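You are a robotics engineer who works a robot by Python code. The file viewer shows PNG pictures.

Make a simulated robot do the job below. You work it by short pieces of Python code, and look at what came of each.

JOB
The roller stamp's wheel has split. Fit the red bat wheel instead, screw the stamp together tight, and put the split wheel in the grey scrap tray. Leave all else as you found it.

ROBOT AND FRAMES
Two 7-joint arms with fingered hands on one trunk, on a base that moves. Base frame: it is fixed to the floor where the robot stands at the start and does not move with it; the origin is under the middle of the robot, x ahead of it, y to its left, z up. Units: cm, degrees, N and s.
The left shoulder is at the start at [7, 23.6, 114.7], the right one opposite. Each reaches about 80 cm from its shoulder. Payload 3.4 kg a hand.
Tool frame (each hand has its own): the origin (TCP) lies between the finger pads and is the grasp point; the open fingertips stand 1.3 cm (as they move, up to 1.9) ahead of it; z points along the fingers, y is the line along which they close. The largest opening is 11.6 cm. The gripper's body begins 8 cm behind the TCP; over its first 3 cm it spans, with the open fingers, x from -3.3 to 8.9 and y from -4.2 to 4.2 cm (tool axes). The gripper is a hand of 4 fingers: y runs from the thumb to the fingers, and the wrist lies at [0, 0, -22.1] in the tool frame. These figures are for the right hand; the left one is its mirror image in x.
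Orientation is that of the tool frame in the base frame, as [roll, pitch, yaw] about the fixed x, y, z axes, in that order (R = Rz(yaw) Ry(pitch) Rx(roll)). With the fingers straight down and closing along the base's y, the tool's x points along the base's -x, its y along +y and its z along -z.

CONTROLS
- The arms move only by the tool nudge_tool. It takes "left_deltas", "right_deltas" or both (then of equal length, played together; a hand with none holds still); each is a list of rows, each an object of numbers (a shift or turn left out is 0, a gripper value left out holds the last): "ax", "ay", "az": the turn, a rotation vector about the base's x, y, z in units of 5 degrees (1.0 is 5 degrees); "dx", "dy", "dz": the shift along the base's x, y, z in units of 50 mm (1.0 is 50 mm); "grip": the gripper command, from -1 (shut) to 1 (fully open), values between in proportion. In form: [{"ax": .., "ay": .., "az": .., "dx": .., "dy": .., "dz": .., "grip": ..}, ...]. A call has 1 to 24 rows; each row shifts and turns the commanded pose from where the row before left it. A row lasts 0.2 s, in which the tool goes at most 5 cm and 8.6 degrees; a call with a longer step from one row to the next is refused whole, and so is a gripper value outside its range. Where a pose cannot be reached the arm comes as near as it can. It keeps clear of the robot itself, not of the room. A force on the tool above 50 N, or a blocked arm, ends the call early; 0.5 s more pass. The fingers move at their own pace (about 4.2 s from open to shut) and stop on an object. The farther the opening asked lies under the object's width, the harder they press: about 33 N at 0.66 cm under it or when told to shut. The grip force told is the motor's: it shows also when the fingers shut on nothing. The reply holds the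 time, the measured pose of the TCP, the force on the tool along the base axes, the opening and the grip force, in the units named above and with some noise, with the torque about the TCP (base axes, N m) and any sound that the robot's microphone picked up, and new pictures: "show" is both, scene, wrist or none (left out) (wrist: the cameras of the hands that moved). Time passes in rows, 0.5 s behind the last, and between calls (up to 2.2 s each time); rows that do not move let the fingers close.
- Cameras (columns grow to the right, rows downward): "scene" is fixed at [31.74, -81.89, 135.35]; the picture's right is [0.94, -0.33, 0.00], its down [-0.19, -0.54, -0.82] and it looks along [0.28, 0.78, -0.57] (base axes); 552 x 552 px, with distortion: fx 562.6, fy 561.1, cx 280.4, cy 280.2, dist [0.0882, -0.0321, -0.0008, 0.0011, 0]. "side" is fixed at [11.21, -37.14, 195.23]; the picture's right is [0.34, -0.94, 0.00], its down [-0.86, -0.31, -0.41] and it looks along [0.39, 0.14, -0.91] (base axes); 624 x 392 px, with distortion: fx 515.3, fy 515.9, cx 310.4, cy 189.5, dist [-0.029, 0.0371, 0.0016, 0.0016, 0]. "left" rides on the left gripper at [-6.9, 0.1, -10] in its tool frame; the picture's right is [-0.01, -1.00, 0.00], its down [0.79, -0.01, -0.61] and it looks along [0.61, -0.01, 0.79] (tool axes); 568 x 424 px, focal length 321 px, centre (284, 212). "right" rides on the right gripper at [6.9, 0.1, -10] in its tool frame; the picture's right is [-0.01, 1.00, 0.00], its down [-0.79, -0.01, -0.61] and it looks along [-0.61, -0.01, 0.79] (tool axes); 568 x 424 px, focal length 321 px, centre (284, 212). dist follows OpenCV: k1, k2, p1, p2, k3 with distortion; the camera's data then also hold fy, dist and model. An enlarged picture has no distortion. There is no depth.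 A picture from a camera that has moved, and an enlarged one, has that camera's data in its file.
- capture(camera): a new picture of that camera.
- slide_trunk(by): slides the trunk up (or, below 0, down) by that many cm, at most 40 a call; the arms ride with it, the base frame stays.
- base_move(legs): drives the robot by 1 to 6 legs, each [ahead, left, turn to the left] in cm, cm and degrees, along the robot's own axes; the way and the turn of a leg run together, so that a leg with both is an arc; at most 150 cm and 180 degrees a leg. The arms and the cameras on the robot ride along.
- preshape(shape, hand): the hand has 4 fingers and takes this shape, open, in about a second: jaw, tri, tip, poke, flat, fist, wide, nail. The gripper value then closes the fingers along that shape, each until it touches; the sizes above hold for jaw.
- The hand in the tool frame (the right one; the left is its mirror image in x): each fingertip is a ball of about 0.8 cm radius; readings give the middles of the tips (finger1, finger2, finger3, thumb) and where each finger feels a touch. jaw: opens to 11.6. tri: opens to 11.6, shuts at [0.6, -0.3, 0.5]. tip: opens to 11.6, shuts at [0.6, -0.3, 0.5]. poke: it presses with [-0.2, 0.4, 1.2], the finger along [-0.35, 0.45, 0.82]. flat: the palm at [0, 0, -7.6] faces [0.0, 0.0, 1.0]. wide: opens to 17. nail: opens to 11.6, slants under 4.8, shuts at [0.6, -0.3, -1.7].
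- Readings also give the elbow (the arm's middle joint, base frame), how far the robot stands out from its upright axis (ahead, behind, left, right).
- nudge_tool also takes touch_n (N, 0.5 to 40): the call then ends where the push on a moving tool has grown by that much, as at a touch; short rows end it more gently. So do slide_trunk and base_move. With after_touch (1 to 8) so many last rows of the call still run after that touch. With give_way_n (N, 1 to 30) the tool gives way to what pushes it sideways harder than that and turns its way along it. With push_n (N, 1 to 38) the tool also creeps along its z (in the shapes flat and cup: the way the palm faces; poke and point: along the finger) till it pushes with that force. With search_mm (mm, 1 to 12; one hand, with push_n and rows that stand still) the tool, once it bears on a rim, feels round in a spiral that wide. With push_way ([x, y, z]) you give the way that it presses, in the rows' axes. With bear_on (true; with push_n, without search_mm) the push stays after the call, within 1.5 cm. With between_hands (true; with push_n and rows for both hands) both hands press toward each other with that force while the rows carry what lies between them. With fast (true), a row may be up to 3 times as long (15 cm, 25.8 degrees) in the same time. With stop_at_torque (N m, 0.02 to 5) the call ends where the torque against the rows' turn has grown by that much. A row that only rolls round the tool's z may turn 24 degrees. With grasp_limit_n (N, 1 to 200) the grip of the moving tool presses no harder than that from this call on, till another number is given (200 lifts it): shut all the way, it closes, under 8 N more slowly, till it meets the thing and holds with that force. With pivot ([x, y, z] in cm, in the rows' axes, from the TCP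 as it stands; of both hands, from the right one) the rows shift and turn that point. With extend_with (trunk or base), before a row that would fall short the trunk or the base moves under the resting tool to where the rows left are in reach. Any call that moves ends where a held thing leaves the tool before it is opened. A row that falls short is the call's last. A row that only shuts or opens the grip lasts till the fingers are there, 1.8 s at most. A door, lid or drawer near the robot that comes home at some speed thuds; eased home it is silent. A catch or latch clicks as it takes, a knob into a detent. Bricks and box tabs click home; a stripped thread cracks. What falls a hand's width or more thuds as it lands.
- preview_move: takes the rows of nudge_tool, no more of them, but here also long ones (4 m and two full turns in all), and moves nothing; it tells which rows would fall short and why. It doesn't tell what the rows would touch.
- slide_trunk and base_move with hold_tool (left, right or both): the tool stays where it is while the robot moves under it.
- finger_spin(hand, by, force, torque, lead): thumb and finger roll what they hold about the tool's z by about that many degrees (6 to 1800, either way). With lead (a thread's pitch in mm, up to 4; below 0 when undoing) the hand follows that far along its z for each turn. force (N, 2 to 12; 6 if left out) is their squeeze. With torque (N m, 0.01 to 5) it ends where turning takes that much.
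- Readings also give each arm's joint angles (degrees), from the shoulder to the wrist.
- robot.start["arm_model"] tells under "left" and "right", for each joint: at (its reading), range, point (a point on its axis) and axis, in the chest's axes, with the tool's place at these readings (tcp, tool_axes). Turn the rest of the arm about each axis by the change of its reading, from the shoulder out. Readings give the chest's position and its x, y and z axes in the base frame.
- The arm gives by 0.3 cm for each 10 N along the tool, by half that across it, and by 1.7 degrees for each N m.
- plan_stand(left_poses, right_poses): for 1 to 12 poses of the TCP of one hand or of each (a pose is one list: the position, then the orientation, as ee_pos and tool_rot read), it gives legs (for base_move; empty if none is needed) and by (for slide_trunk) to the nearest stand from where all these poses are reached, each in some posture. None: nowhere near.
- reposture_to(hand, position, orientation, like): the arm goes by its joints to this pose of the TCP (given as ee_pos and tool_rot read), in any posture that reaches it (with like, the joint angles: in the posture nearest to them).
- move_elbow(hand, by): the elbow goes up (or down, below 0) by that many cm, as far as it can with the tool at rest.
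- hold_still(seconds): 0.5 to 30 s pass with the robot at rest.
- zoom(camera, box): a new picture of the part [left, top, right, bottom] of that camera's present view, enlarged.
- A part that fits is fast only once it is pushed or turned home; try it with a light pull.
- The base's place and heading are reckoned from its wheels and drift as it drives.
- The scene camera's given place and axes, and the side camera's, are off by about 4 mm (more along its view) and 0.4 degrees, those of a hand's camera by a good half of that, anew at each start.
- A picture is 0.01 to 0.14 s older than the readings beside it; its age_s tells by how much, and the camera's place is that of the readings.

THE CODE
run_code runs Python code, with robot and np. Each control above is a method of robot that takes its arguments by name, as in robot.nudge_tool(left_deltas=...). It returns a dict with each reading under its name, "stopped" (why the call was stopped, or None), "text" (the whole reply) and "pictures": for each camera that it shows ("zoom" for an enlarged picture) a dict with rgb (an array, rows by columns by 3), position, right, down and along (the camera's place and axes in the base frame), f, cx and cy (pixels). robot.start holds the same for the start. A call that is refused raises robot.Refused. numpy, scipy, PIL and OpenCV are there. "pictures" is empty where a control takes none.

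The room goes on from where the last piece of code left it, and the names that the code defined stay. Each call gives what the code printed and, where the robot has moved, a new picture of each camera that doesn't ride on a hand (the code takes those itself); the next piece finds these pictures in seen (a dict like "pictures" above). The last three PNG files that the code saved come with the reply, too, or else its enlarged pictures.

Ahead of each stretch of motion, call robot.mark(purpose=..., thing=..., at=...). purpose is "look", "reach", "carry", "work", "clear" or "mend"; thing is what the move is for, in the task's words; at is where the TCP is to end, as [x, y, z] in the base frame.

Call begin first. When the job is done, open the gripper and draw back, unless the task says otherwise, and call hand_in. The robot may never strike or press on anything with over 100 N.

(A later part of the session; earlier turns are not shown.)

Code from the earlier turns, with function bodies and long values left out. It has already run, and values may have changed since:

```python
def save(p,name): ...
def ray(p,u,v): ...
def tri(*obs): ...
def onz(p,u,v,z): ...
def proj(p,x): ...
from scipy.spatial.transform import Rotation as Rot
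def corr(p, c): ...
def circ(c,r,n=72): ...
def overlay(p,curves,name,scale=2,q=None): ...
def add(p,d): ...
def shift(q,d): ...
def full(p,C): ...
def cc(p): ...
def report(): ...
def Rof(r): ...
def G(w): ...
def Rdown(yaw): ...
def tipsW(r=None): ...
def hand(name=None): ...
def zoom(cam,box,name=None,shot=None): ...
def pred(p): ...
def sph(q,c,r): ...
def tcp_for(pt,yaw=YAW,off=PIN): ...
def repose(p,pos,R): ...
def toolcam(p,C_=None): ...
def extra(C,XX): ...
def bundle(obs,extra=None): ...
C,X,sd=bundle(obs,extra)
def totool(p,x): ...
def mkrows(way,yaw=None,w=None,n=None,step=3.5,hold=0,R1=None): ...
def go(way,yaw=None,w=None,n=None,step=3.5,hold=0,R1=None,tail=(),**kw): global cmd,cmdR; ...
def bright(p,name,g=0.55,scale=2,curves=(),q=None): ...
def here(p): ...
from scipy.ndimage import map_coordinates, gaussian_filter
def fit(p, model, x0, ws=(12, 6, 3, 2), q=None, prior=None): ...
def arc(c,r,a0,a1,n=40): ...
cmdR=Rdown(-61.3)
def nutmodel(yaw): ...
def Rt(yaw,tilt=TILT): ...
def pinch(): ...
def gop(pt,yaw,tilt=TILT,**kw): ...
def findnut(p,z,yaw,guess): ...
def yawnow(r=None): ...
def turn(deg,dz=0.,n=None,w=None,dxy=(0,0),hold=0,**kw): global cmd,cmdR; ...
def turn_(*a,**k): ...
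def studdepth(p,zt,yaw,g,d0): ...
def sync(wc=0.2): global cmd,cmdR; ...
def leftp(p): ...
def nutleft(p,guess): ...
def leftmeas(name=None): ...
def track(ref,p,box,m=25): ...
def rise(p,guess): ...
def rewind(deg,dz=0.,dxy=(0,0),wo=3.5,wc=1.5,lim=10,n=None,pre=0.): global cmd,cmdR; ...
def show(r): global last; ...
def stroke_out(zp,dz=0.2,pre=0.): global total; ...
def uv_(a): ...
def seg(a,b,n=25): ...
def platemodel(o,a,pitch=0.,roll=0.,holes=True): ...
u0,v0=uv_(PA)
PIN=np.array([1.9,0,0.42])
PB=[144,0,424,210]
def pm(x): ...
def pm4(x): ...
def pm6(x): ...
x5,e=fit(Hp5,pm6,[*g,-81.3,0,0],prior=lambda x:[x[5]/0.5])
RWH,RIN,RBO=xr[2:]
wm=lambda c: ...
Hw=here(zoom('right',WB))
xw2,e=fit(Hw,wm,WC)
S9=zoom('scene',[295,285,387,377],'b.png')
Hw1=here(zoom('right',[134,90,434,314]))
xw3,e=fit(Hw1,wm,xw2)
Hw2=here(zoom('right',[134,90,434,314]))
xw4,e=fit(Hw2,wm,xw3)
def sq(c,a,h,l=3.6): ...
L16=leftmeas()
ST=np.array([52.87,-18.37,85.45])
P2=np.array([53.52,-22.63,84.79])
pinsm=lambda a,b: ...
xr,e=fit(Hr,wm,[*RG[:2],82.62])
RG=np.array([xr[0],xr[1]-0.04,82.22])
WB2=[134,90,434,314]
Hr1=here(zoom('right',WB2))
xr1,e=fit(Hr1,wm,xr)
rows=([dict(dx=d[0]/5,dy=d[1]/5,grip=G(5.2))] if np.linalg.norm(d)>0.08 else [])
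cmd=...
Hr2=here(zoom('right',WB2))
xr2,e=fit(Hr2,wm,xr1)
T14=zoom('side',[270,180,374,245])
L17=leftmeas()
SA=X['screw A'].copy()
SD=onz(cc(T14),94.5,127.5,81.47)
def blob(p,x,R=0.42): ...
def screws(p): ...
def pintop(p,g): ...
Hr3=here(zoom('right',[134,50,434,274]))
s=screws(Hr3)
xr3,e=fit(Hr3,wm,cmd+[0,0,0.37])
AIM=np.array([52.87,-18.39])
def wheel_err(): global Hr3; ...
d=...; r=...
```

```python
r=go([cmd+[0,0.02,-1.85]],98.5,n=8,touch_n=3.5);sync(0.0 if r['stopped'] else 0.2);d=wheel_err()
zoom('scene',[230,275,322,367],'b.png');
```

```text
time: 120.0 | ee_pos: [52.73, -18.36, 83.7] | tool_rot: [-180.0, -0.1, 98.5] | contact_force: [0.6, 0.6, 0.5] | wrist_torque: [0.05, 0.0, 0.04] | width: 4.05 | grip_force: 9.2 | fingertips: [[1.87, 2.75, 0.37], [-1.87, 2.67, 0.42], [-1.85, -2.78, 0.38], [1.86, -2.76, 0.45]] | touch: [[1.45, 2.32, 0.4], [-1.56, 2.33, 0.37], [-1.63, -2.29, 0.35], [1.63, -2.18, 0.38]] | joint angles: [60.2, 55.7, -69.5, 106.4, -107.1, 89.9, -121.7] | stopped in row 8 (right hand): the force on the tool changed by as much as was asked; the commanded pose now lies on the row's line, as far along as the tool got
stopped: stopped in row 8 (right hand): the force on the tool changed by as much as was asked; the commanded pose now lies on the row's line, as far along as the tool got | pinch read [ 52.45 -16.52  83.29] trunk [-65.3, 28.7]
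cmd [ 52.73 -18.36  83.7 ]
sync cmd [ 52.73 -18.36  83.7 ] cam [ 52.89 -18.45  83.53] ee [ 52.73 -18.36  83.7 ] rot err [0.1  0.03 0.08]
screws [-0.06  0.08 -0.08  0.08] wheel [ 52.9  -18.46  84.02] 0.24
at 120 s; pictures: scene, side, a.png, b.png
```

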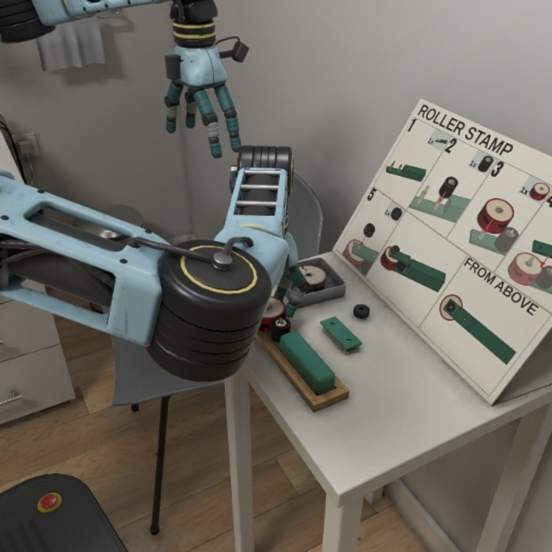

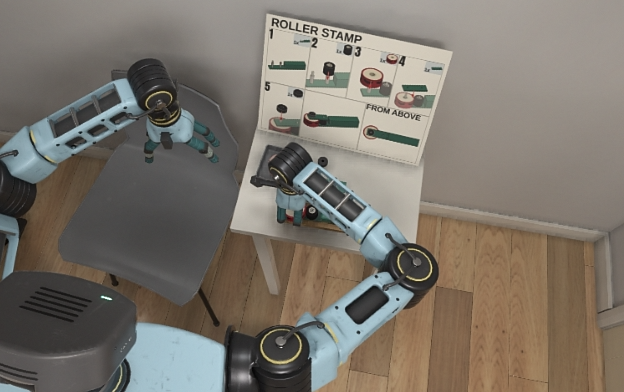

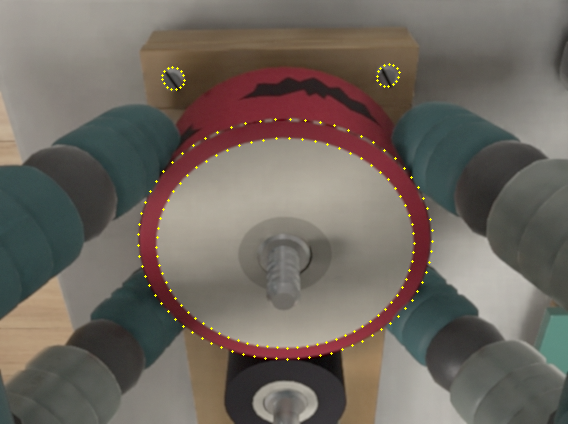

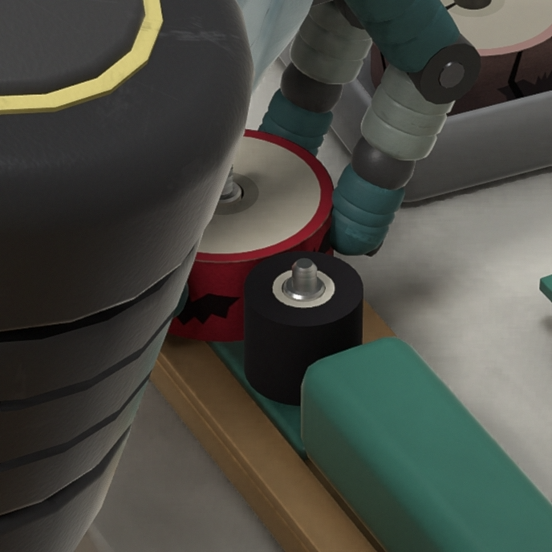

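```python
S12=zoom('scene',[295,285,387,377]);dp,s=track(S9,S12,[140,175,415,400]);print('plate moved px',dp,s,'nut',track(S9,S12,[340,105,460,215]))
assert np.linalg.norm(dp)<2 and s>0.8
robot.mark(purpose='clear',thing="the red bat wheel",at=(cmd+[0,0,3.3]).round(2).tolist())
r=robot.nudge_tool(right_deltas=[dict(grip=G(5.5)),dict(dz=0.1),dict(dz=0.22),dict(dz=0.34)]);show(r);cmd=cmd+[0,0,3.3]
u1,v1=uv_(x5[3]);PGB=x5[:3]+3.08*u1+[0,0,-0.19]
robot.mark(purpose='reach',thing="the stamp's top plate",at=(PGB-Rt(98.75,14).apply(PIN)).round(2).tolist())
p=pinch()
gop([p+[2.5,-2,0.5],[59,-22.6,86.6],PGB+[-0.7,0.6,3.6],PGB+[0,0,1.7]],98.75,14,w=4.0,n=10)
sync();print(pinch(),PGB)
Hp6=here(zoom('right',PB));x6,e=fit(Hp6,pm4,x5[:4]);print(x6,e)
bright(Hp6,'a.png',g=0.7,scale=1,curves=platemodel(x6[:3],x6[3]))
T15=zoom('side',[270,180,374,245]);L18=leftmeas()
bright(T15,'b.png',g=0.9,curves=pinsm(ST,P2),scale=1);bright(L18,'c.png',g=0.9,curves=pinsm(ST,P2),scale=1)
```

```text
plate moved px [-0.19 -0.19] 0.99 nut (array([ 0.06, -0.06]), 0.99)
time: 122.1 | ee_pos: [52.84, -18.38, 86.87] | tool_rot: [-180.0, -0.1, 98.5] | contact_force: [0.3, 0.2, 0.0] | wrist_torque: [-0.02, 0.0, 0.01] | width: 5.49 | grip_force: 0.1 | fingertips: [[1.91, 3.61, 0.53], [-1.85, 3.54, 0.48], [-1.89, -3.51, 0.36], [1.78, -3.55, 0.35]] | joint angles: [63.0, 56.4, -67.5, 108.0, -104.2, 93.9, -121.1]
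stopped: None | pinch read [ 52.6  -16.55  86.43] trunk [-65.3, 28.7]
time: 124.5 | ee_pos: [62.88, -27.28, 83.69] | tool_rot: [179.9, 14.2, 98.5] | contact_force: [0.5, 0.4, 0.2] | wrist_torque: [0.02, -0.01, 0.01] | width: 3.99 | grip_force: 0.0 | fingertips: [[1.84, 2.84, 0.41], [-1.79, 2.82, 0.52], [-1.86, -2.88, 0.46], [1.82, -2.91, 0.51]] | joint angles: [66.9, 50.9, -73.3, 82.8, -114.9, 95.8, -139.2]
stopped: None | pinch read [ 62.6  -25.64  82.8 ] trunk [-65.3, 28.7]
cmd [ 62.78 -27.12  83.73]
sync cmd [ 62.78 -27.12  83.73] cam [ 62.8  -27.16  83.72] ee [ 62.88 -27.28  83.69] rot err [-0.17 -0.13 -0.27]
[ 62.57 -25.48  82.84] [ 62.51 -25.4   81.17]
[ 62.02 -22.45  81.38 -81.21] 0.021913987064169676
at 125 s; pictures: scene, side, a.png, b.png, c.png
```

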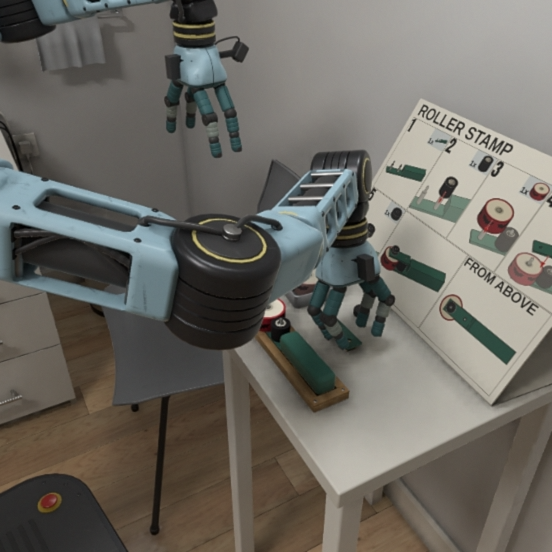

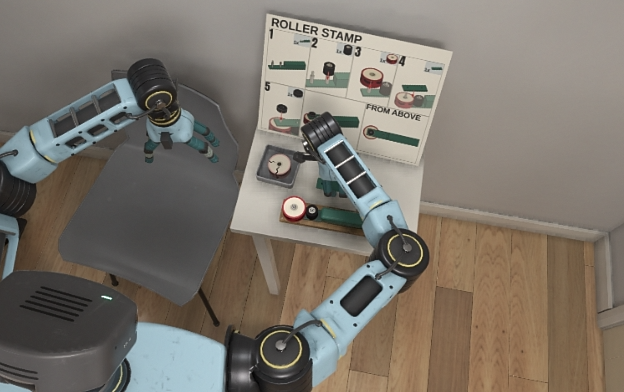

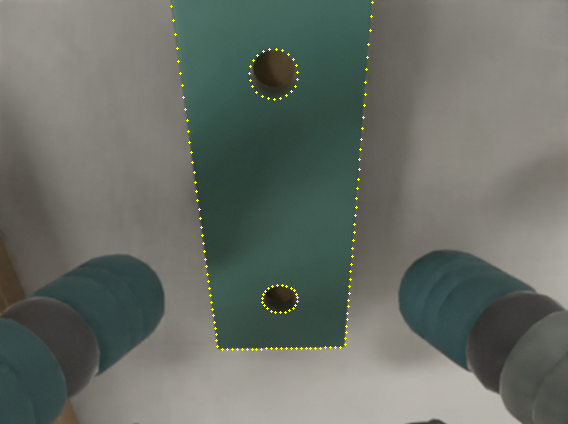

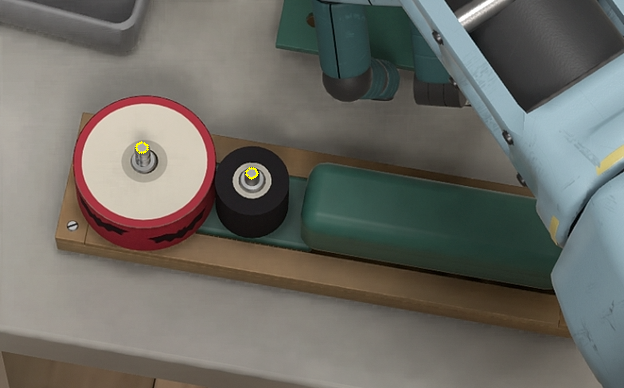

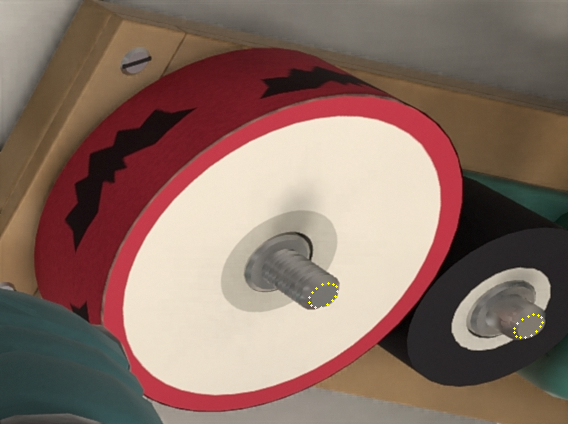

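```python
for p in (T15,L18):
    w_,e=fit(p,lambda x:wm([x[0],x[1],84.03]),[52.9,-18.42],ws=(5,3,2));a=pintop(p,ST);b=pintop(p,P2)
    print('wheel',w_,'stud-wheel',a[:2]-w_,'angle',np.degrees(np.arctan2(*(b-a)[1::-1])),np.linalg.norm((b-a)[:2]))
u1,v1=uv_(x6[3]);PGB=x6[:3]+3.08*u1+[0,0,-0.16]
gop([PGB],x6[3]+180,14,n=5,touch_n=3);sync()
Hp7=here(zoom('right',PB));x7,e=fit(Hp7,pm4,x6);rel=pinch()-x7[:3];print(x7,e,'pinch on plate',rel@u1,rel@v1,rel[2])
assert abs(rel@u1-3.08)<0.22 and abs(rel@v1)<0.2 and -0.36<rel[2]<-0.03
r=robot.nudge_tool(right_deltas=[dict(grip=G(1.6)),dict(dx=0.),dict(dx=0.)],grasp_limit_n=9);show(r)
Hp8=here(zoom('right',PB));x8,e=fit(Hp8,pm6,[*x7,0,0],prior=lambda x:[x[5]/0.5]);print(x8,e)
bright(Hp8,'a.png',g=0.7,scale=1,curves=platemodel(x8[:3],*x8[3:]))
```

```text
wheel [ 52.89 -18.43] stud-wheel [-0.03  0.04] angle -81.47926170688925 4.3171621579666
wheel [ 52.88 -18.46] stud-wheel [-0.01  0.04] angle -81.3372605875808 4.330608334132615
time: 126.0 | ee_pos: [62.81, -27.09, 82.09] | tool_rot: [179.9, 14.1, 98.9] | contact_force: [0.3, 1.1, -0.3] | wrist_torque: [-0.01, -0.03, 0.0] | width: 4.05 | grip_force: 0.2 | fingertips: [[1.84, 2.84, 0.41], [-1.79, 2.82, 0.52], [-1.86, -2.88, 0.46], [1.82, -2.91, 0.51]] | joint angles: [65.6, 50.4, -74.0, 82.0, -115.7, 93.7, -139.5]
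stopped: None | pinch read [ 62.52 -25.45  81.2 ] trunk [-65.3, 28.7]
cmd [ 62.76 -27.22  82.09]
sync cmd [ 62.76 -27.22  82.09] cam [ 62.72 -26.96  82.11] ee [ 62.81 -27.09  82.09] rot err [-0.03 -0.08  0.18]
[ 62.   -22.38  81.35 -81.25] 0.04239405582478964 pinch on plate 3.0071928627804025 0.0349766804263959 -0.12154377171177089
time: 127.1 | ee_pos: [62.79, -27.09, 82.09] | tool_rot: [179.9, 14.1, 98.9] | contact_force: [0.1, -0.9, 0.2] | mean force: [-0.04, 0.02, 0.02] | wrist_torque: [-0.02, 0.0, -0.02] | width: 2.22 | grip_force: 8.5 | fingertips: [[1.93, 2.05, 0.39], [-1.89, 0.67, -0.01], [-1.87, -0.86, -0.04], [1.78, -1.93, 0.48]] | touch: [[1.91, 1.35, 0.37], -, -, [1.75, -1.45, 0.43]] | joint angles: [65.6, 50.4, -74.0, 82.0, -115.7, 93.7, -139.5]
stopped: None | pinch read [ 62.59 -25.41  81.22] trunk [-65.3, 28.7]
[ 62.06 -22.35  81.4  -80.98  -0.87  -0.41] 0.16565114879221127
at 127 s; pictures: scene, side, a.png
```

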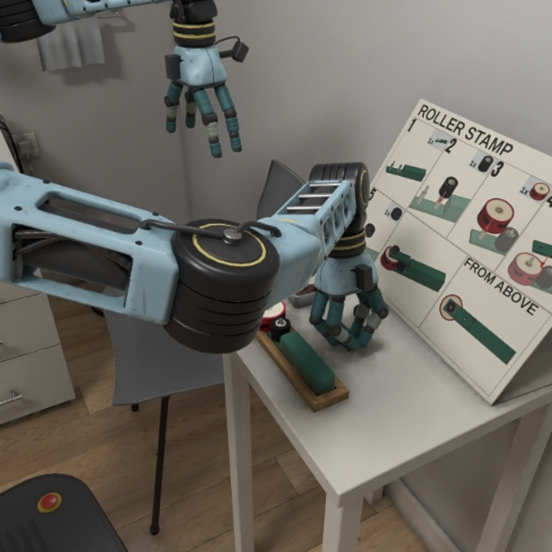

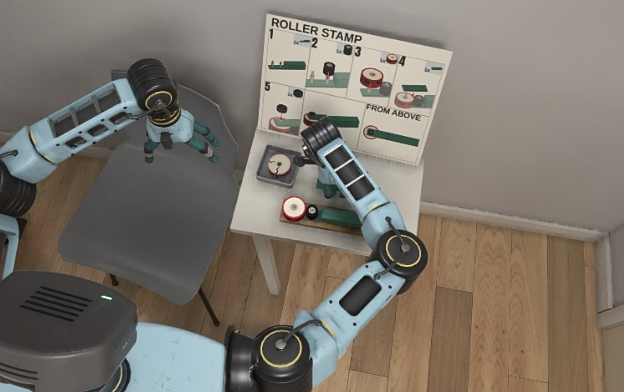

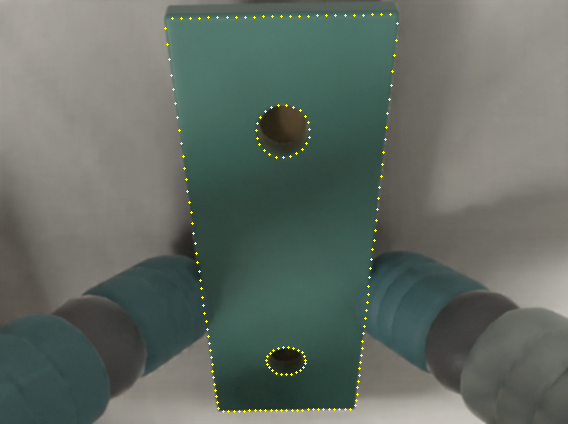

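```python
def plate_goal(x,o,a):
    Rp=Rot.from_euler('ZYX',[x[3],x[4],0],degrees=True);dR=Rot.from_euler('z',a,degrees=True)*Rp.inv()
    return np.array(o)+dR.apply(cmd-x[:3]),dR*cmdR
t,R1=plate_goal(x8,[52.9,-18.38,86.15],-81.4)
robot.mark(purpose='carry',thing="the stamp's top plate",at=(t-[0,0,1.65]).round(2).tolist())
go([cmd+[0,0,2],cmd+[-1.3,0.6,4.4],t+[4.5,-1.9,0.8],t+[1,-0.4,0.55],t],R1=R1,n=11)
sync()
def wside(c): return [arc(c,r_,a-45,a+40,30) for r_ in (RWH,RIN) for a in (0,)]+[arc(c,r_,155,240,30) for r_ in (RWH,RIN)]
def plate_err(zg,see=False):
    global Hq
    Hq=here(zoom('right',PB))
    g=pinch()-3.02*u0+[0,0,0.2]
    x,e=fit(Hq,pm6,[*g,-81.4,0,0],prior=lambda x:[x[5]/0.3],ws=(16,8,4,2))
    w,e2=fit(Hq,wside,[52.89,-18.40,84.03],ws=(10,6,3,2))
    st=w+[-0.02,0.04,85.45-84.03]
    print('plate',x,round(e,2),'wheel',w,round(e2,2),'stud',st,'stud seen',pintop(Hq,st))
    bright(Hq,'a.png',g=0.7,curves=platemodel(x[:3],*x[3:])+wside(w)+[circ(st,0.21,16),circ(st+4.31*u0+[0,0,-0.66],0.21,16)])
    return x,st
x9,st=plate_err(86.15)
zoom('scene',[230,275,322,367],'b.png');
```

```text
time: 129.9 | ee_pos: [53.62, -23.2, 86.77] | tool_rot: [180.0, 13.0, 98.5] | contact_force: [-0.7, 1.4, -0.2] | wrist_torque: [0.02, 0.03, -0.03] | width: 2.22 | grip_force: 9.3 | fingertips: [[1.93, 2.05, 0.39], [-1.89, 0.67, -0.01], [-1.87, -0.86, -0.04], [1.78, -1.93, 0.48]] | touch: [[1.93, 1.37, 0.41], -, -, [1.78, -1.45, 0.41]] | joint angles: [65.4, 56.4, -71.6, 107.6, -110.2, 102.8, -121.2]
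stopped: None | pinch read [ 53.43 -21.5   85.93] trunk [-65.3, 28.7]
cmd [ 53.57 -23.11  86.78]
sync cmd [ 53.57 -23.11  86.78] cam [ 53.61 -23.07  86.81] ee [ 53.62 -23.2   86.77] rot err [ 0.21  0.14 -0.13]
plate [ 52.93 -18.28  86.16 -81.52  -1.29  -0.06] 0.24 wheel [ 52.9  -18.39  84.02] 0.21 stud [ 52.88 -18.35  85.44] stud seen [ 52.86 -18.31  85.44]
at 130 s; pictures: scene, side, a.png, b.png
```

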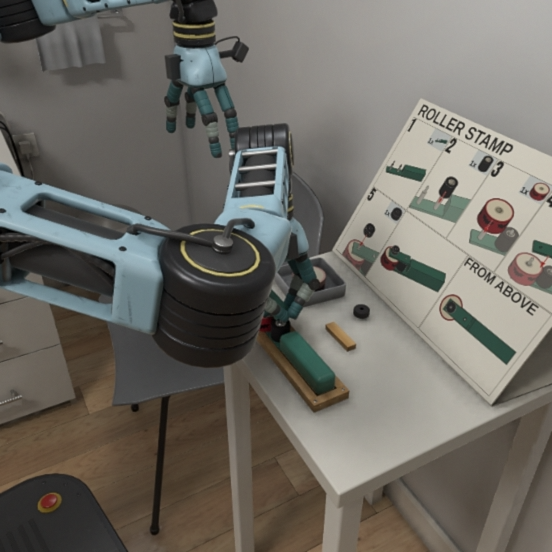

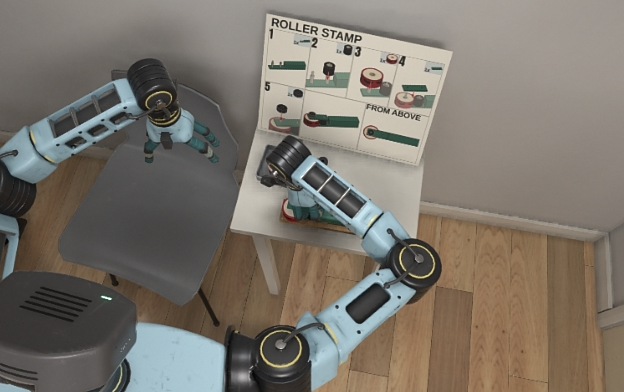

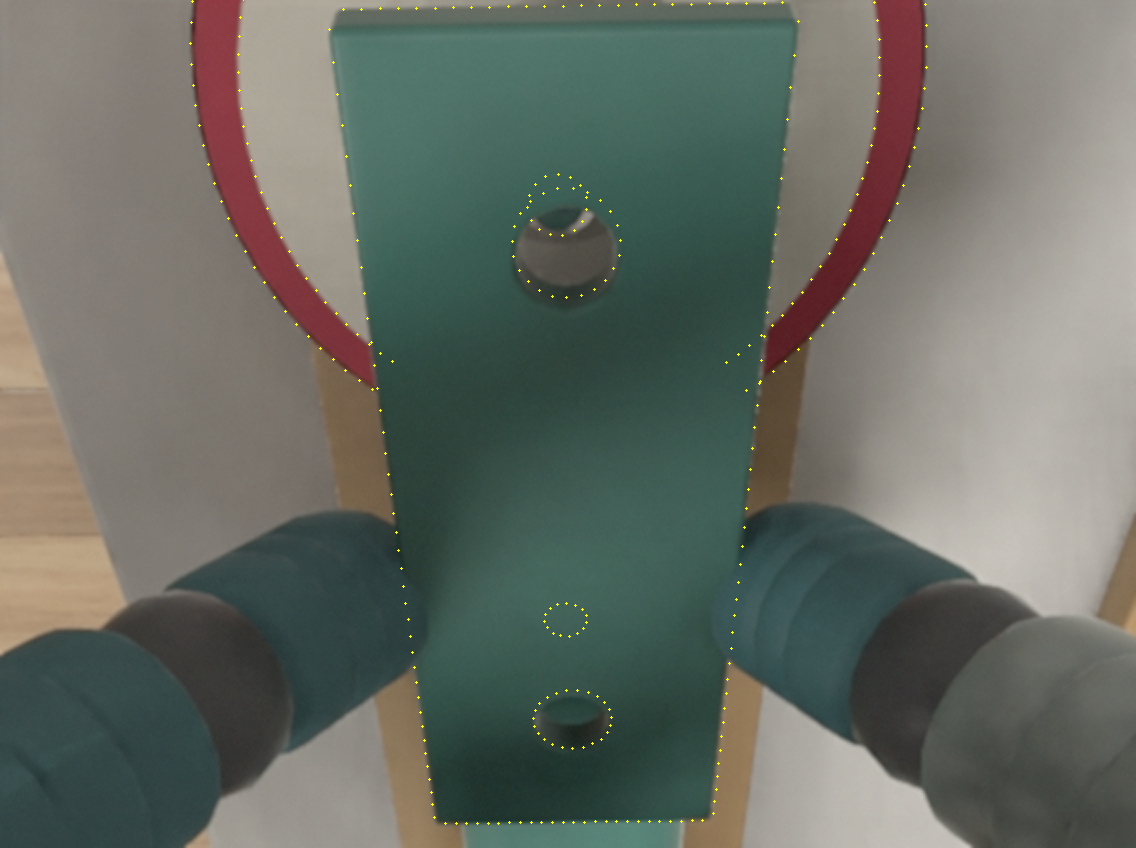

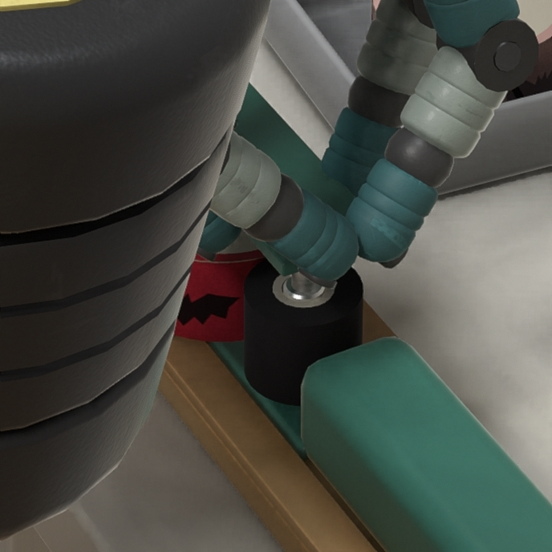

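```python
def pm7(x):
    c=platemodel(x[:3],x[3],x[4],x[5]);return c+[c[2]+[0,0,-0.32]]
def plate_err():
    global Hq,xrel
    Hq=here(zoom('right',PB))
    g=cmd+cmdR.apply(xrel[0]);a=(cmdR*xrel[1]).as_euler('ZYX',degrees=True)
    x,e=fit(Hq,pm7,[*g,*a],prior=lambda x:[x[5]/0.3],ws=(6,4,2))
    w,e2=fit(Hq,wside,[52.89,-18.40,84.03],ws=(10,6,3,2))
    st=w+[-0.02,0.04,85.45-84.03]
    xrel=(cmdR.inv().apply(x[:3]-cmd),cmdR.inv()*Rot.from_euler('ZYX',x[3:],degrees=True))
    print('plate',x,round(e,2),'wheel',w,round(e2,2),'stud',st,'stud seen',pintop(Hq,st))
    bright(Hq,'a.png',g=0.7,curves=platemodel(x[:3],*x[3:])+wside(w)+[circ(st,0.21,16),circ(st+4.31*u0+[0,0,-0.66],0.21,16)])
    return x,st
xrel=(cmdR.inv().apply(np.array([52.93,-18.39,86.14])-cmd),cmdR.inv()*Rot.from_euler('z',-81.5,degrees=True))
x9,st=plate_err()
d=(st-x9[:3])[:2];print('correction',d)
assert np.linalg.norm(d)<0.2
r=go([cmd+[*d,-0.2],cmd+[*d,-0.8]],n=6,touch_n=2.0);sync()
x9,st=plate_err();zoom('scene',[230,275,322,367],'b.png');
```

```text
plate [ 52.94 -18.36  86.17 -81.52  -0.47  -0.25] 0.29 wheel [ 52.9  -18.39  84.02] 0.23 stud [ 52.88 -18.35  85.44] stud seen [ 52.86 -18.31  85.44]
correction [-0.06  0.01]
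time: 131.5 | ee_pos: [53.64, -23.14, 85.97] | tool_rot: [-179.9, 12.9, 98.5] | contact_force: [0.5, 0.1, 0.0] | wrist_torque: [0.03, 0.01, 0.0] | width: 2.22 | grip_force: 8.8 | fingertips: [[1.93, 2.05, 0.39], [-1.89, 0.67, -0.01], [-1.87, -0.86, -0.04], [1.78, -1.93, 0.48]] | touch: [[1.92, 1.46, 0.39], -, -, [1.81, -1.4, 0.41]] | joint angles: [64.7, 56.3, -72.1, 107.3, -110.9, 101.8, -121.2]
stopped: None | pinch read [ 53.45 -21.44  85.13] trunk [-65.3, 28.7]
cmd [ 53.54 -23.12  85.99]
sync cmd [ 53.54 -23.12  85.99] cam [ 53.6  -23.04  85.85] ee [ 53.64 -23.14  85.97] rot err [0.02 0.1  0.03]
plate [ 52.94 -18.34  85.31 -81.48  -0.38  -0.07] 0.28 wheel [ 52.93 -18.37  84.  ] 0.24 stud [ 52.91 -18.33  85.42] stud seen [ 52.91 -18.32  85.42]
at 132 s; pictures: scene, side, a.png, b.png
```

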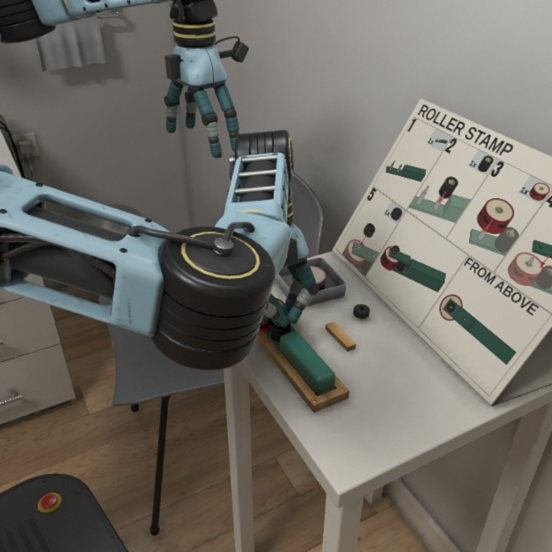

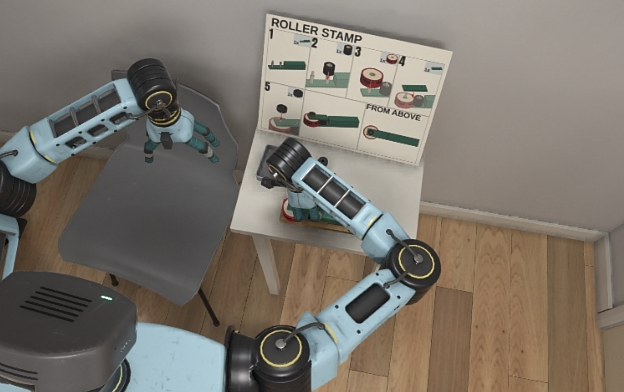

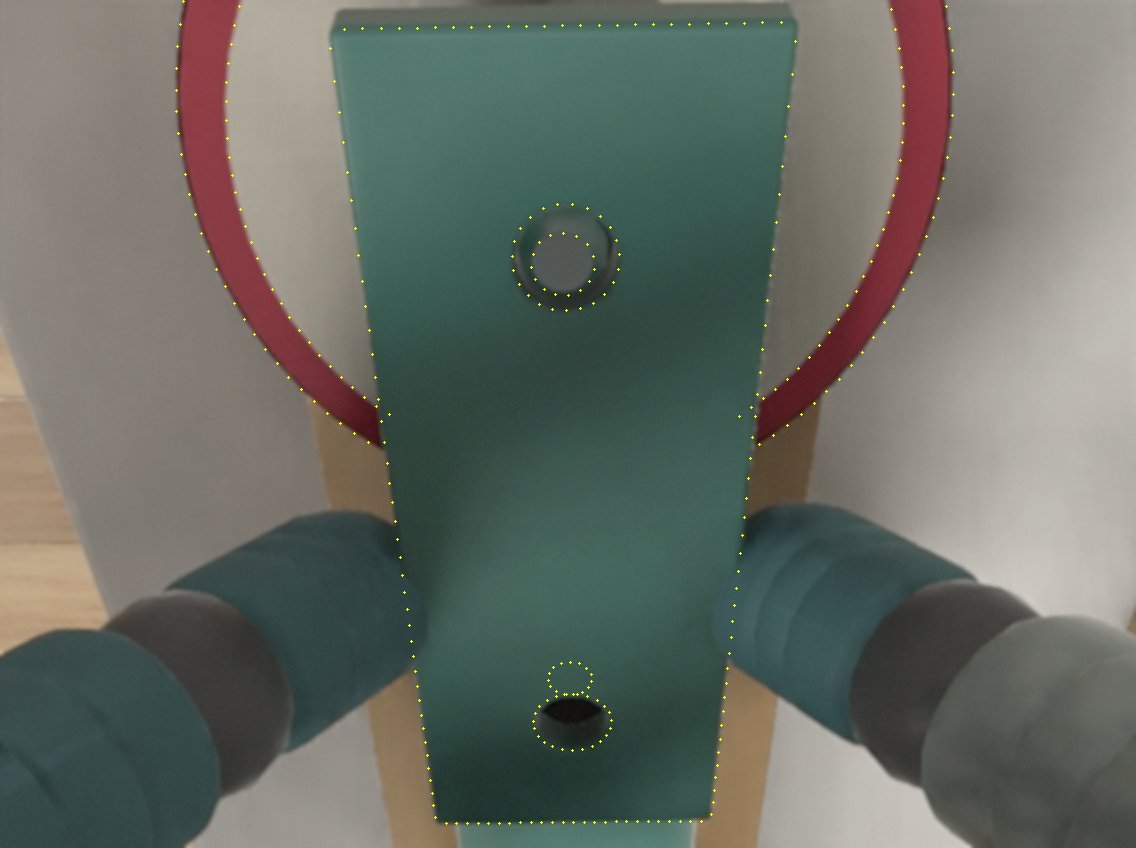

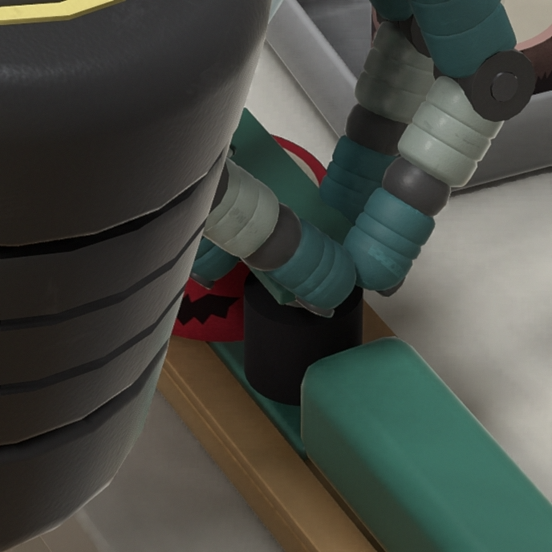

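```python
r=go([cmd+[-0.02,0,-0.95]],n=7,touch_n=2.5);sync(0.0 if r['stopped'] else 0.2)
x9,st=plate_err();zoom('scene',[230,275,322,367],'b.png');
```

```text
time: 133.3 | ee_pos: [53.51, -23.06, 85.14] | tool_rot: [-179.9, 12.9, 98.5] | contact_force: [0.0, -0.1, 1.2] | wrist_torque: [0.01, 0.0, 0.01] | width: 2.22 | grip_force: 8.8 | fingertips: [[1.93, 2.05, 0.39], [-1.89, 0.67, -0.01], [-1.87, -0.86, -0.04], [1.78, -1.93, 0.48]] | touch: [[1.91, 1.43, 0.44], -, -, [1.79, -1.39, 0.37]] | joint angles: [63.9, 56.2, -72.6, 106.9, -111.7, 100.7, -121.1]
stopped: None | pinch read [ 53.32 -21.36  84.3 ] trunk [-65.3, 28.7]
cmd [ 53.59 -23.1   84.98]
sync cmd [ 53.59 -23.1   84.98] cam [ 53.5  -23.22  85.16] ee [ 53.51 -23.06  85.14] rot err [ 0.02  0.01 -0.02]
plate [ 52.86 -18.38  84.53 -81.53  -0.1   -0.4 ] 0.41 wheel [ 52.86 -18.4   84.05] 0.24 stud [ 52.84 -18.36  85.47] stud seen [ 52.84 -18.35  85.47]
at 133 s; pictures: scene, side, a.png, b.png
```

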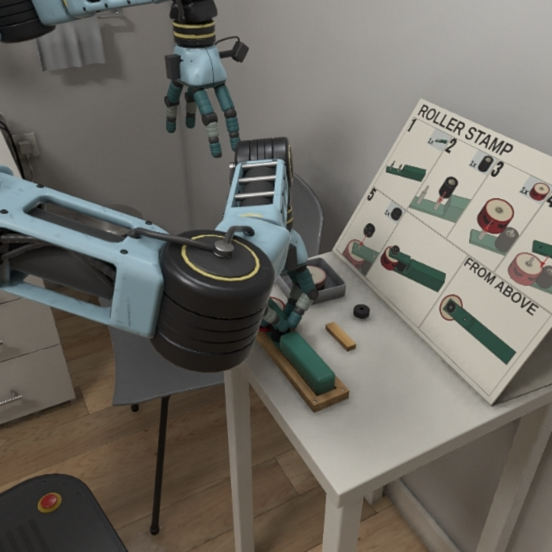

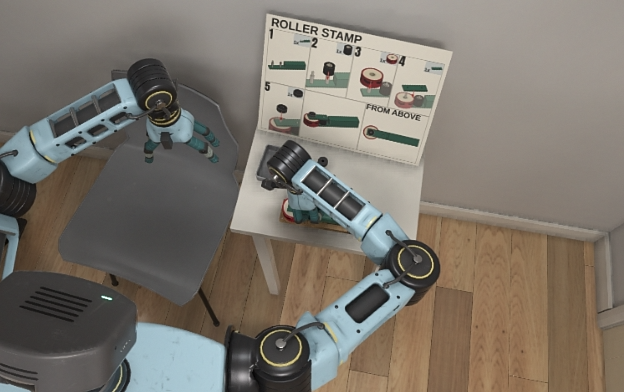

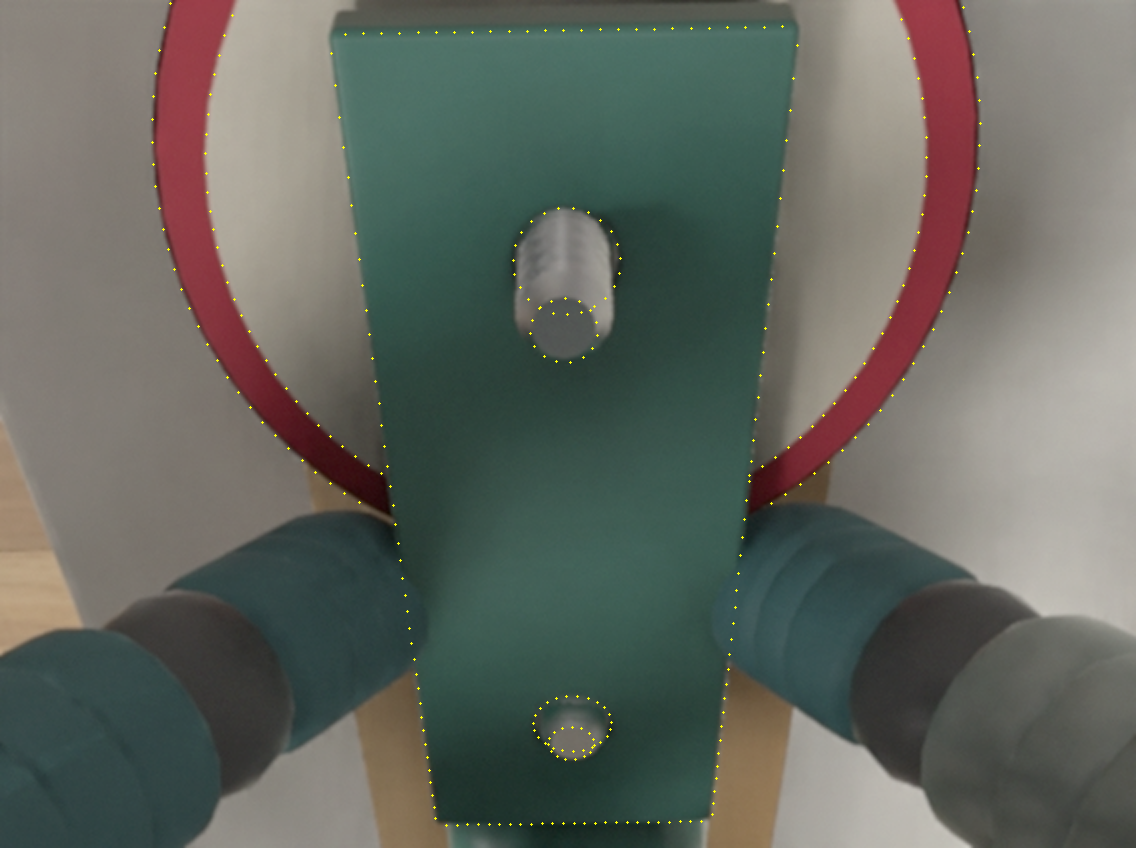

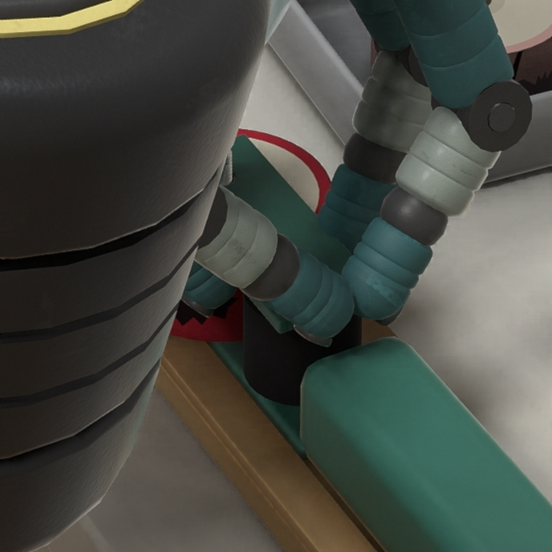

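```python
S13=zoom('scene',[295,285,387,377]);dp,s=track(S9,S13,[340,105,460,215]);print('nut moved px',dp,s);assert np.linalg.norm(dp)<2 and s>0.8
robot.mark(purpose='clear',thing="the stamp's top plate",at=(cmd+[0,0,2.2]).round(2).tolist())
r=robot.nudge_tool(right_deltas=[dict(grip=G(3.7)),dict(dz=0.14),dict(dz=0.3)]);show(r);cmd=cmd+[0,0,2.2]
NG=np.array([67.88,-20.52,81.12])
robot.mark(purpose='reach',thing="the stamp's knurled nut",at=(NG-Rt(98.8).apply(PIN)).round(2).tolist())
p=pinch()
gop([p+[2,0,0.5],[61,-21,86.7],NG+[-1.2,0,3.9],NG+[0,0,2.0]],98.8,n=10)
sync();print(pinch())
NB=[184,70,384,220]
Hn3=here(zoom('right',NB));n3,e=findnut(Hn3,81.57,98.8,NG);print(n3,e)
bright(Hn3,'a.png',scale=1,curves=nutmodel(98.8)(n3))
S14=zoom('scene',[230,275,322,367]);T16=zoom('side',[270,180,374,245]);L19=leftmeas()
cv=platemodel([52.87,-18.38,84.5],-81.4)+pinsm(ST,P2)
bright(S14,'b.png',g=0.7,curves=cv);bright(T16,'c.png',g=0.9,curves=cv,scale=1)
```

```text
nut moved px [ 0.06 -0.06] 0.99
time: 135.1 | ee_pos: [53.39, -23.24, 87.24] | tool_rot: [180.0, 12.9, 98.5] | contact_force: [0.1, 0.2, 0.4] | wrist_torque: [0.01, 0.01, -0.02] | width: 3.77 | grip_force: 0.1 | fingertips: [[1.91, 2.61, 0.43], [-1.87, 2.62, 0.57], [-1.9, -2.6, 0.44], [1.8, -2.72, 0.41]] | joint angles: [65.7, 56.6, -71.3, 108.1, -109.8, 103.3, -121.1]
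stopped: None | pinch read [ 53.08 -21.55  86.42] trunk [-65.3, 28.7]
time: 137.5 | ee_pos: [68.23, -22.35, 83.59] | tool_rot: [180.0, 5.2, 98.5] | contact_force: [0.1, 0.1, 0.9] | wrist_torque: [0.0, 0.01, 0.02] | width: 3.76 | grip_force: 0.1 | fingertips: [[1.91, 2.61, 0.43], [-1.87, 2.62, 0.57], [-1.9, -2.6, 0.44], [1.8, -2.72, 0.41]] | joint angles: [70.4, 38.1, -71.0, 59.7, -111.1, 90.3, -149.9]
stopped: None | pinch read [ 67.91 -20.57  83.  ] trunk [-65.3, 28.7]
cmd [ 68.16 -22.36  83.7 ]
sync cmd [ 68.16 -22.36  83.7 ] cam [ 68.32 -22.23  83.62] ee [ 68.23 -22.35  83.59] rot err [-0.36 -0.1  -0.27]
[ 67.98 -20.47  83.03]
[ 67.96 -20.39  81.57] 0.25744641706348725
at 138 s; pictures: scene, side, a.png, b.png, c.png
```

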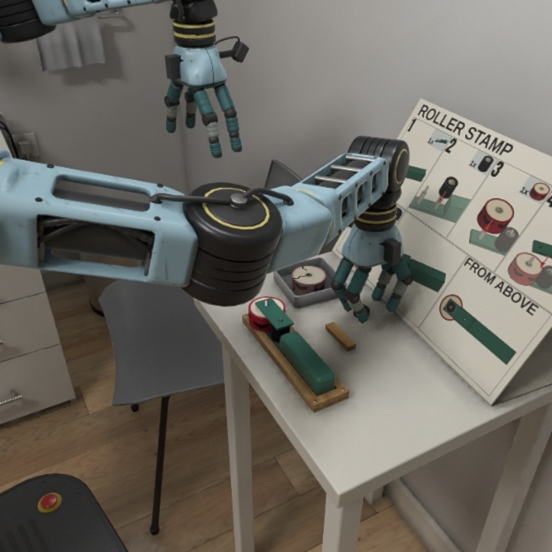

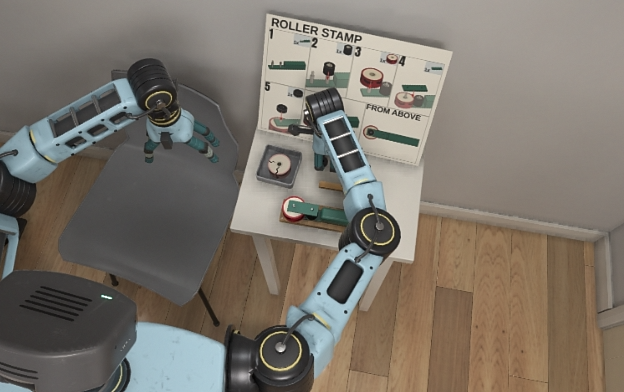

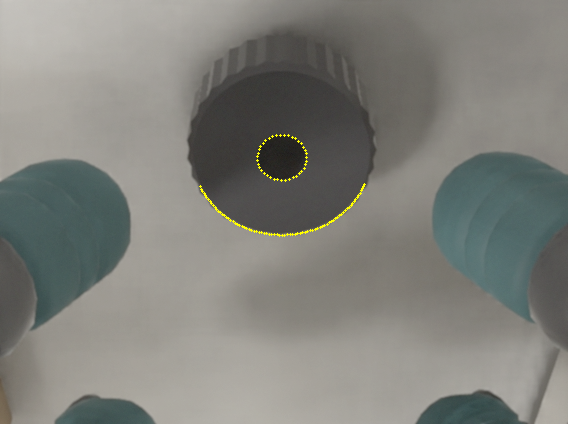

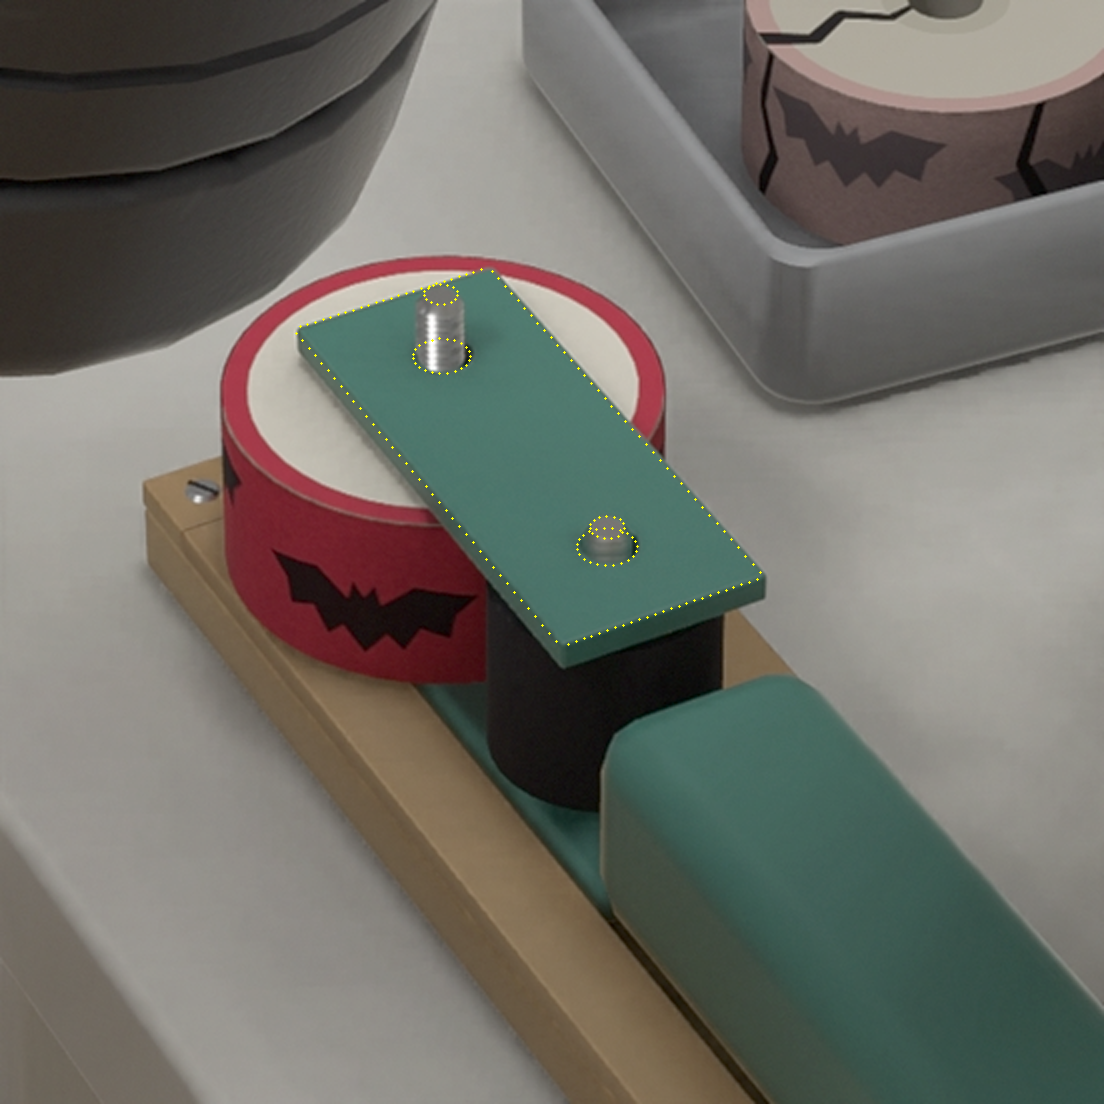

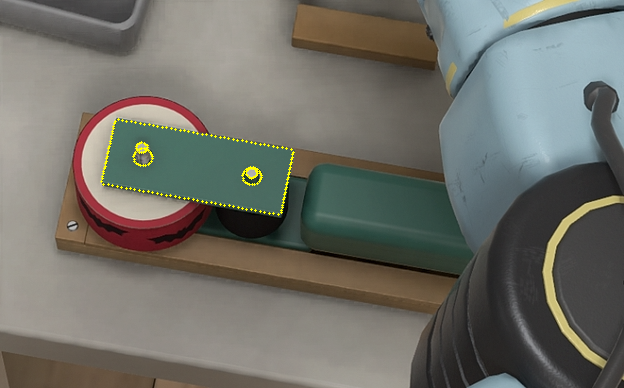

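```python
gop([[n3[0],n3[1]-0.03,81.15]],98.8,n=5,touch_n=3);sync()
Hn4=here(zoom('right',NB));n4,e=findnut(Hn4,81.57,98.8,n3);d=n4-pinch();print(n4,e,'rel',d)
assert np.linalg.norm(d[:2])<0.3
rows=([dict(dx=d[0]/5,dy=d[1]/5,grip=G(3.0))] if np.linalg.norm(d[:2])>0.07 else [])
if rows: cmd=cmd+[*d[:2],0]
r=robot.nudge_tool(right_deltas=rows+[dict(grip=G(1.5)),dict(dx=0.),dict(dx=0.)],grasp_limit_n=10);show(r)
Hn5=here(zoom('right',NB));n5,e=findnut(Hn5,81.58,98.8,n4);print(n5,e,'rel',n5-pinch())
bright(Hn5,'a.png',scale=2,curves=nutmodel(98.8)(n5)+[arc(n5-[0,0,1.03],1.26,40,160,20),arc(n5,1.2,40,160,20)])
zoom('scene',[325,265,417,357],'b.png');
```

```text
time: 139.0 | ee_pos: [68.06, -22.3, 81.66] | tool_rot: [179.7, 4.7, 99.0] | contact_force: [-0.1, 0.3, 1.0] | wrist_torque: [0.04, -0.07, -0.04] | width: 3.76 | grip_force: 0.2 | fingertips: [[1.91, 2.61, 0.43], [-1.87, 2.62, 0.57], [-1.9, -2.6, 0.44], [1.8, -2.72, 0.41]] | joint angles: [68.8, 37.6, -71.4, 58.7, -111.4, 87.6, -150.6]
stopped: None | pinch read [ 67.72 -20.52  81.09] trunk [-65.3, 28.7]
cmd [ 68.25 -22.26  81.73]
sync cmd [ 68.25 -22.26  81.73] cam [ 68.1  -22.32  81.71] ee [ 68.06 -22.3   81.66] rot err [ 0.19 -0.28  0.26]
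[ 67.81 -20.43  81.57] 0.3224543507995429 rel [-0.01  0.03  0.45]
time: 140.7 | ee_pos: [68.09, -22.29, 81.63] | tool_rot: [179.7, 4.7, 99.0] | contact_force: [0.0, 0.8, -0.8] | mean force: [-0.17, -0.13, -0.17] | wrist_torque: [0.01, -0.01, 0.03] | width: 1.94 | grip_force: 10.3 | fingertips: [[1.92, 1.87, 0.47], [-1.96, 0.63, 0.13], [-1.93, -0.63, 0.11], [1.86, -1.86, 0.41]] | touch: [[1.84, 1.1, 0.39], -, -, [1.86, -1.15, 0.42]] | joint angles: [68.8, 37.5, -71.4, 58.5, -111.4, 87.6, -150.7]
stopped: None | pinch read [ 67.81 -20.46  81.04] trunk [-65.3, 28.7]
[ 67.83 -20.45  81.58] 0.26438409221836895 rel [0.   0.02 0.46]
at 141 s; pictures: scene, side, a.png, b.png
```

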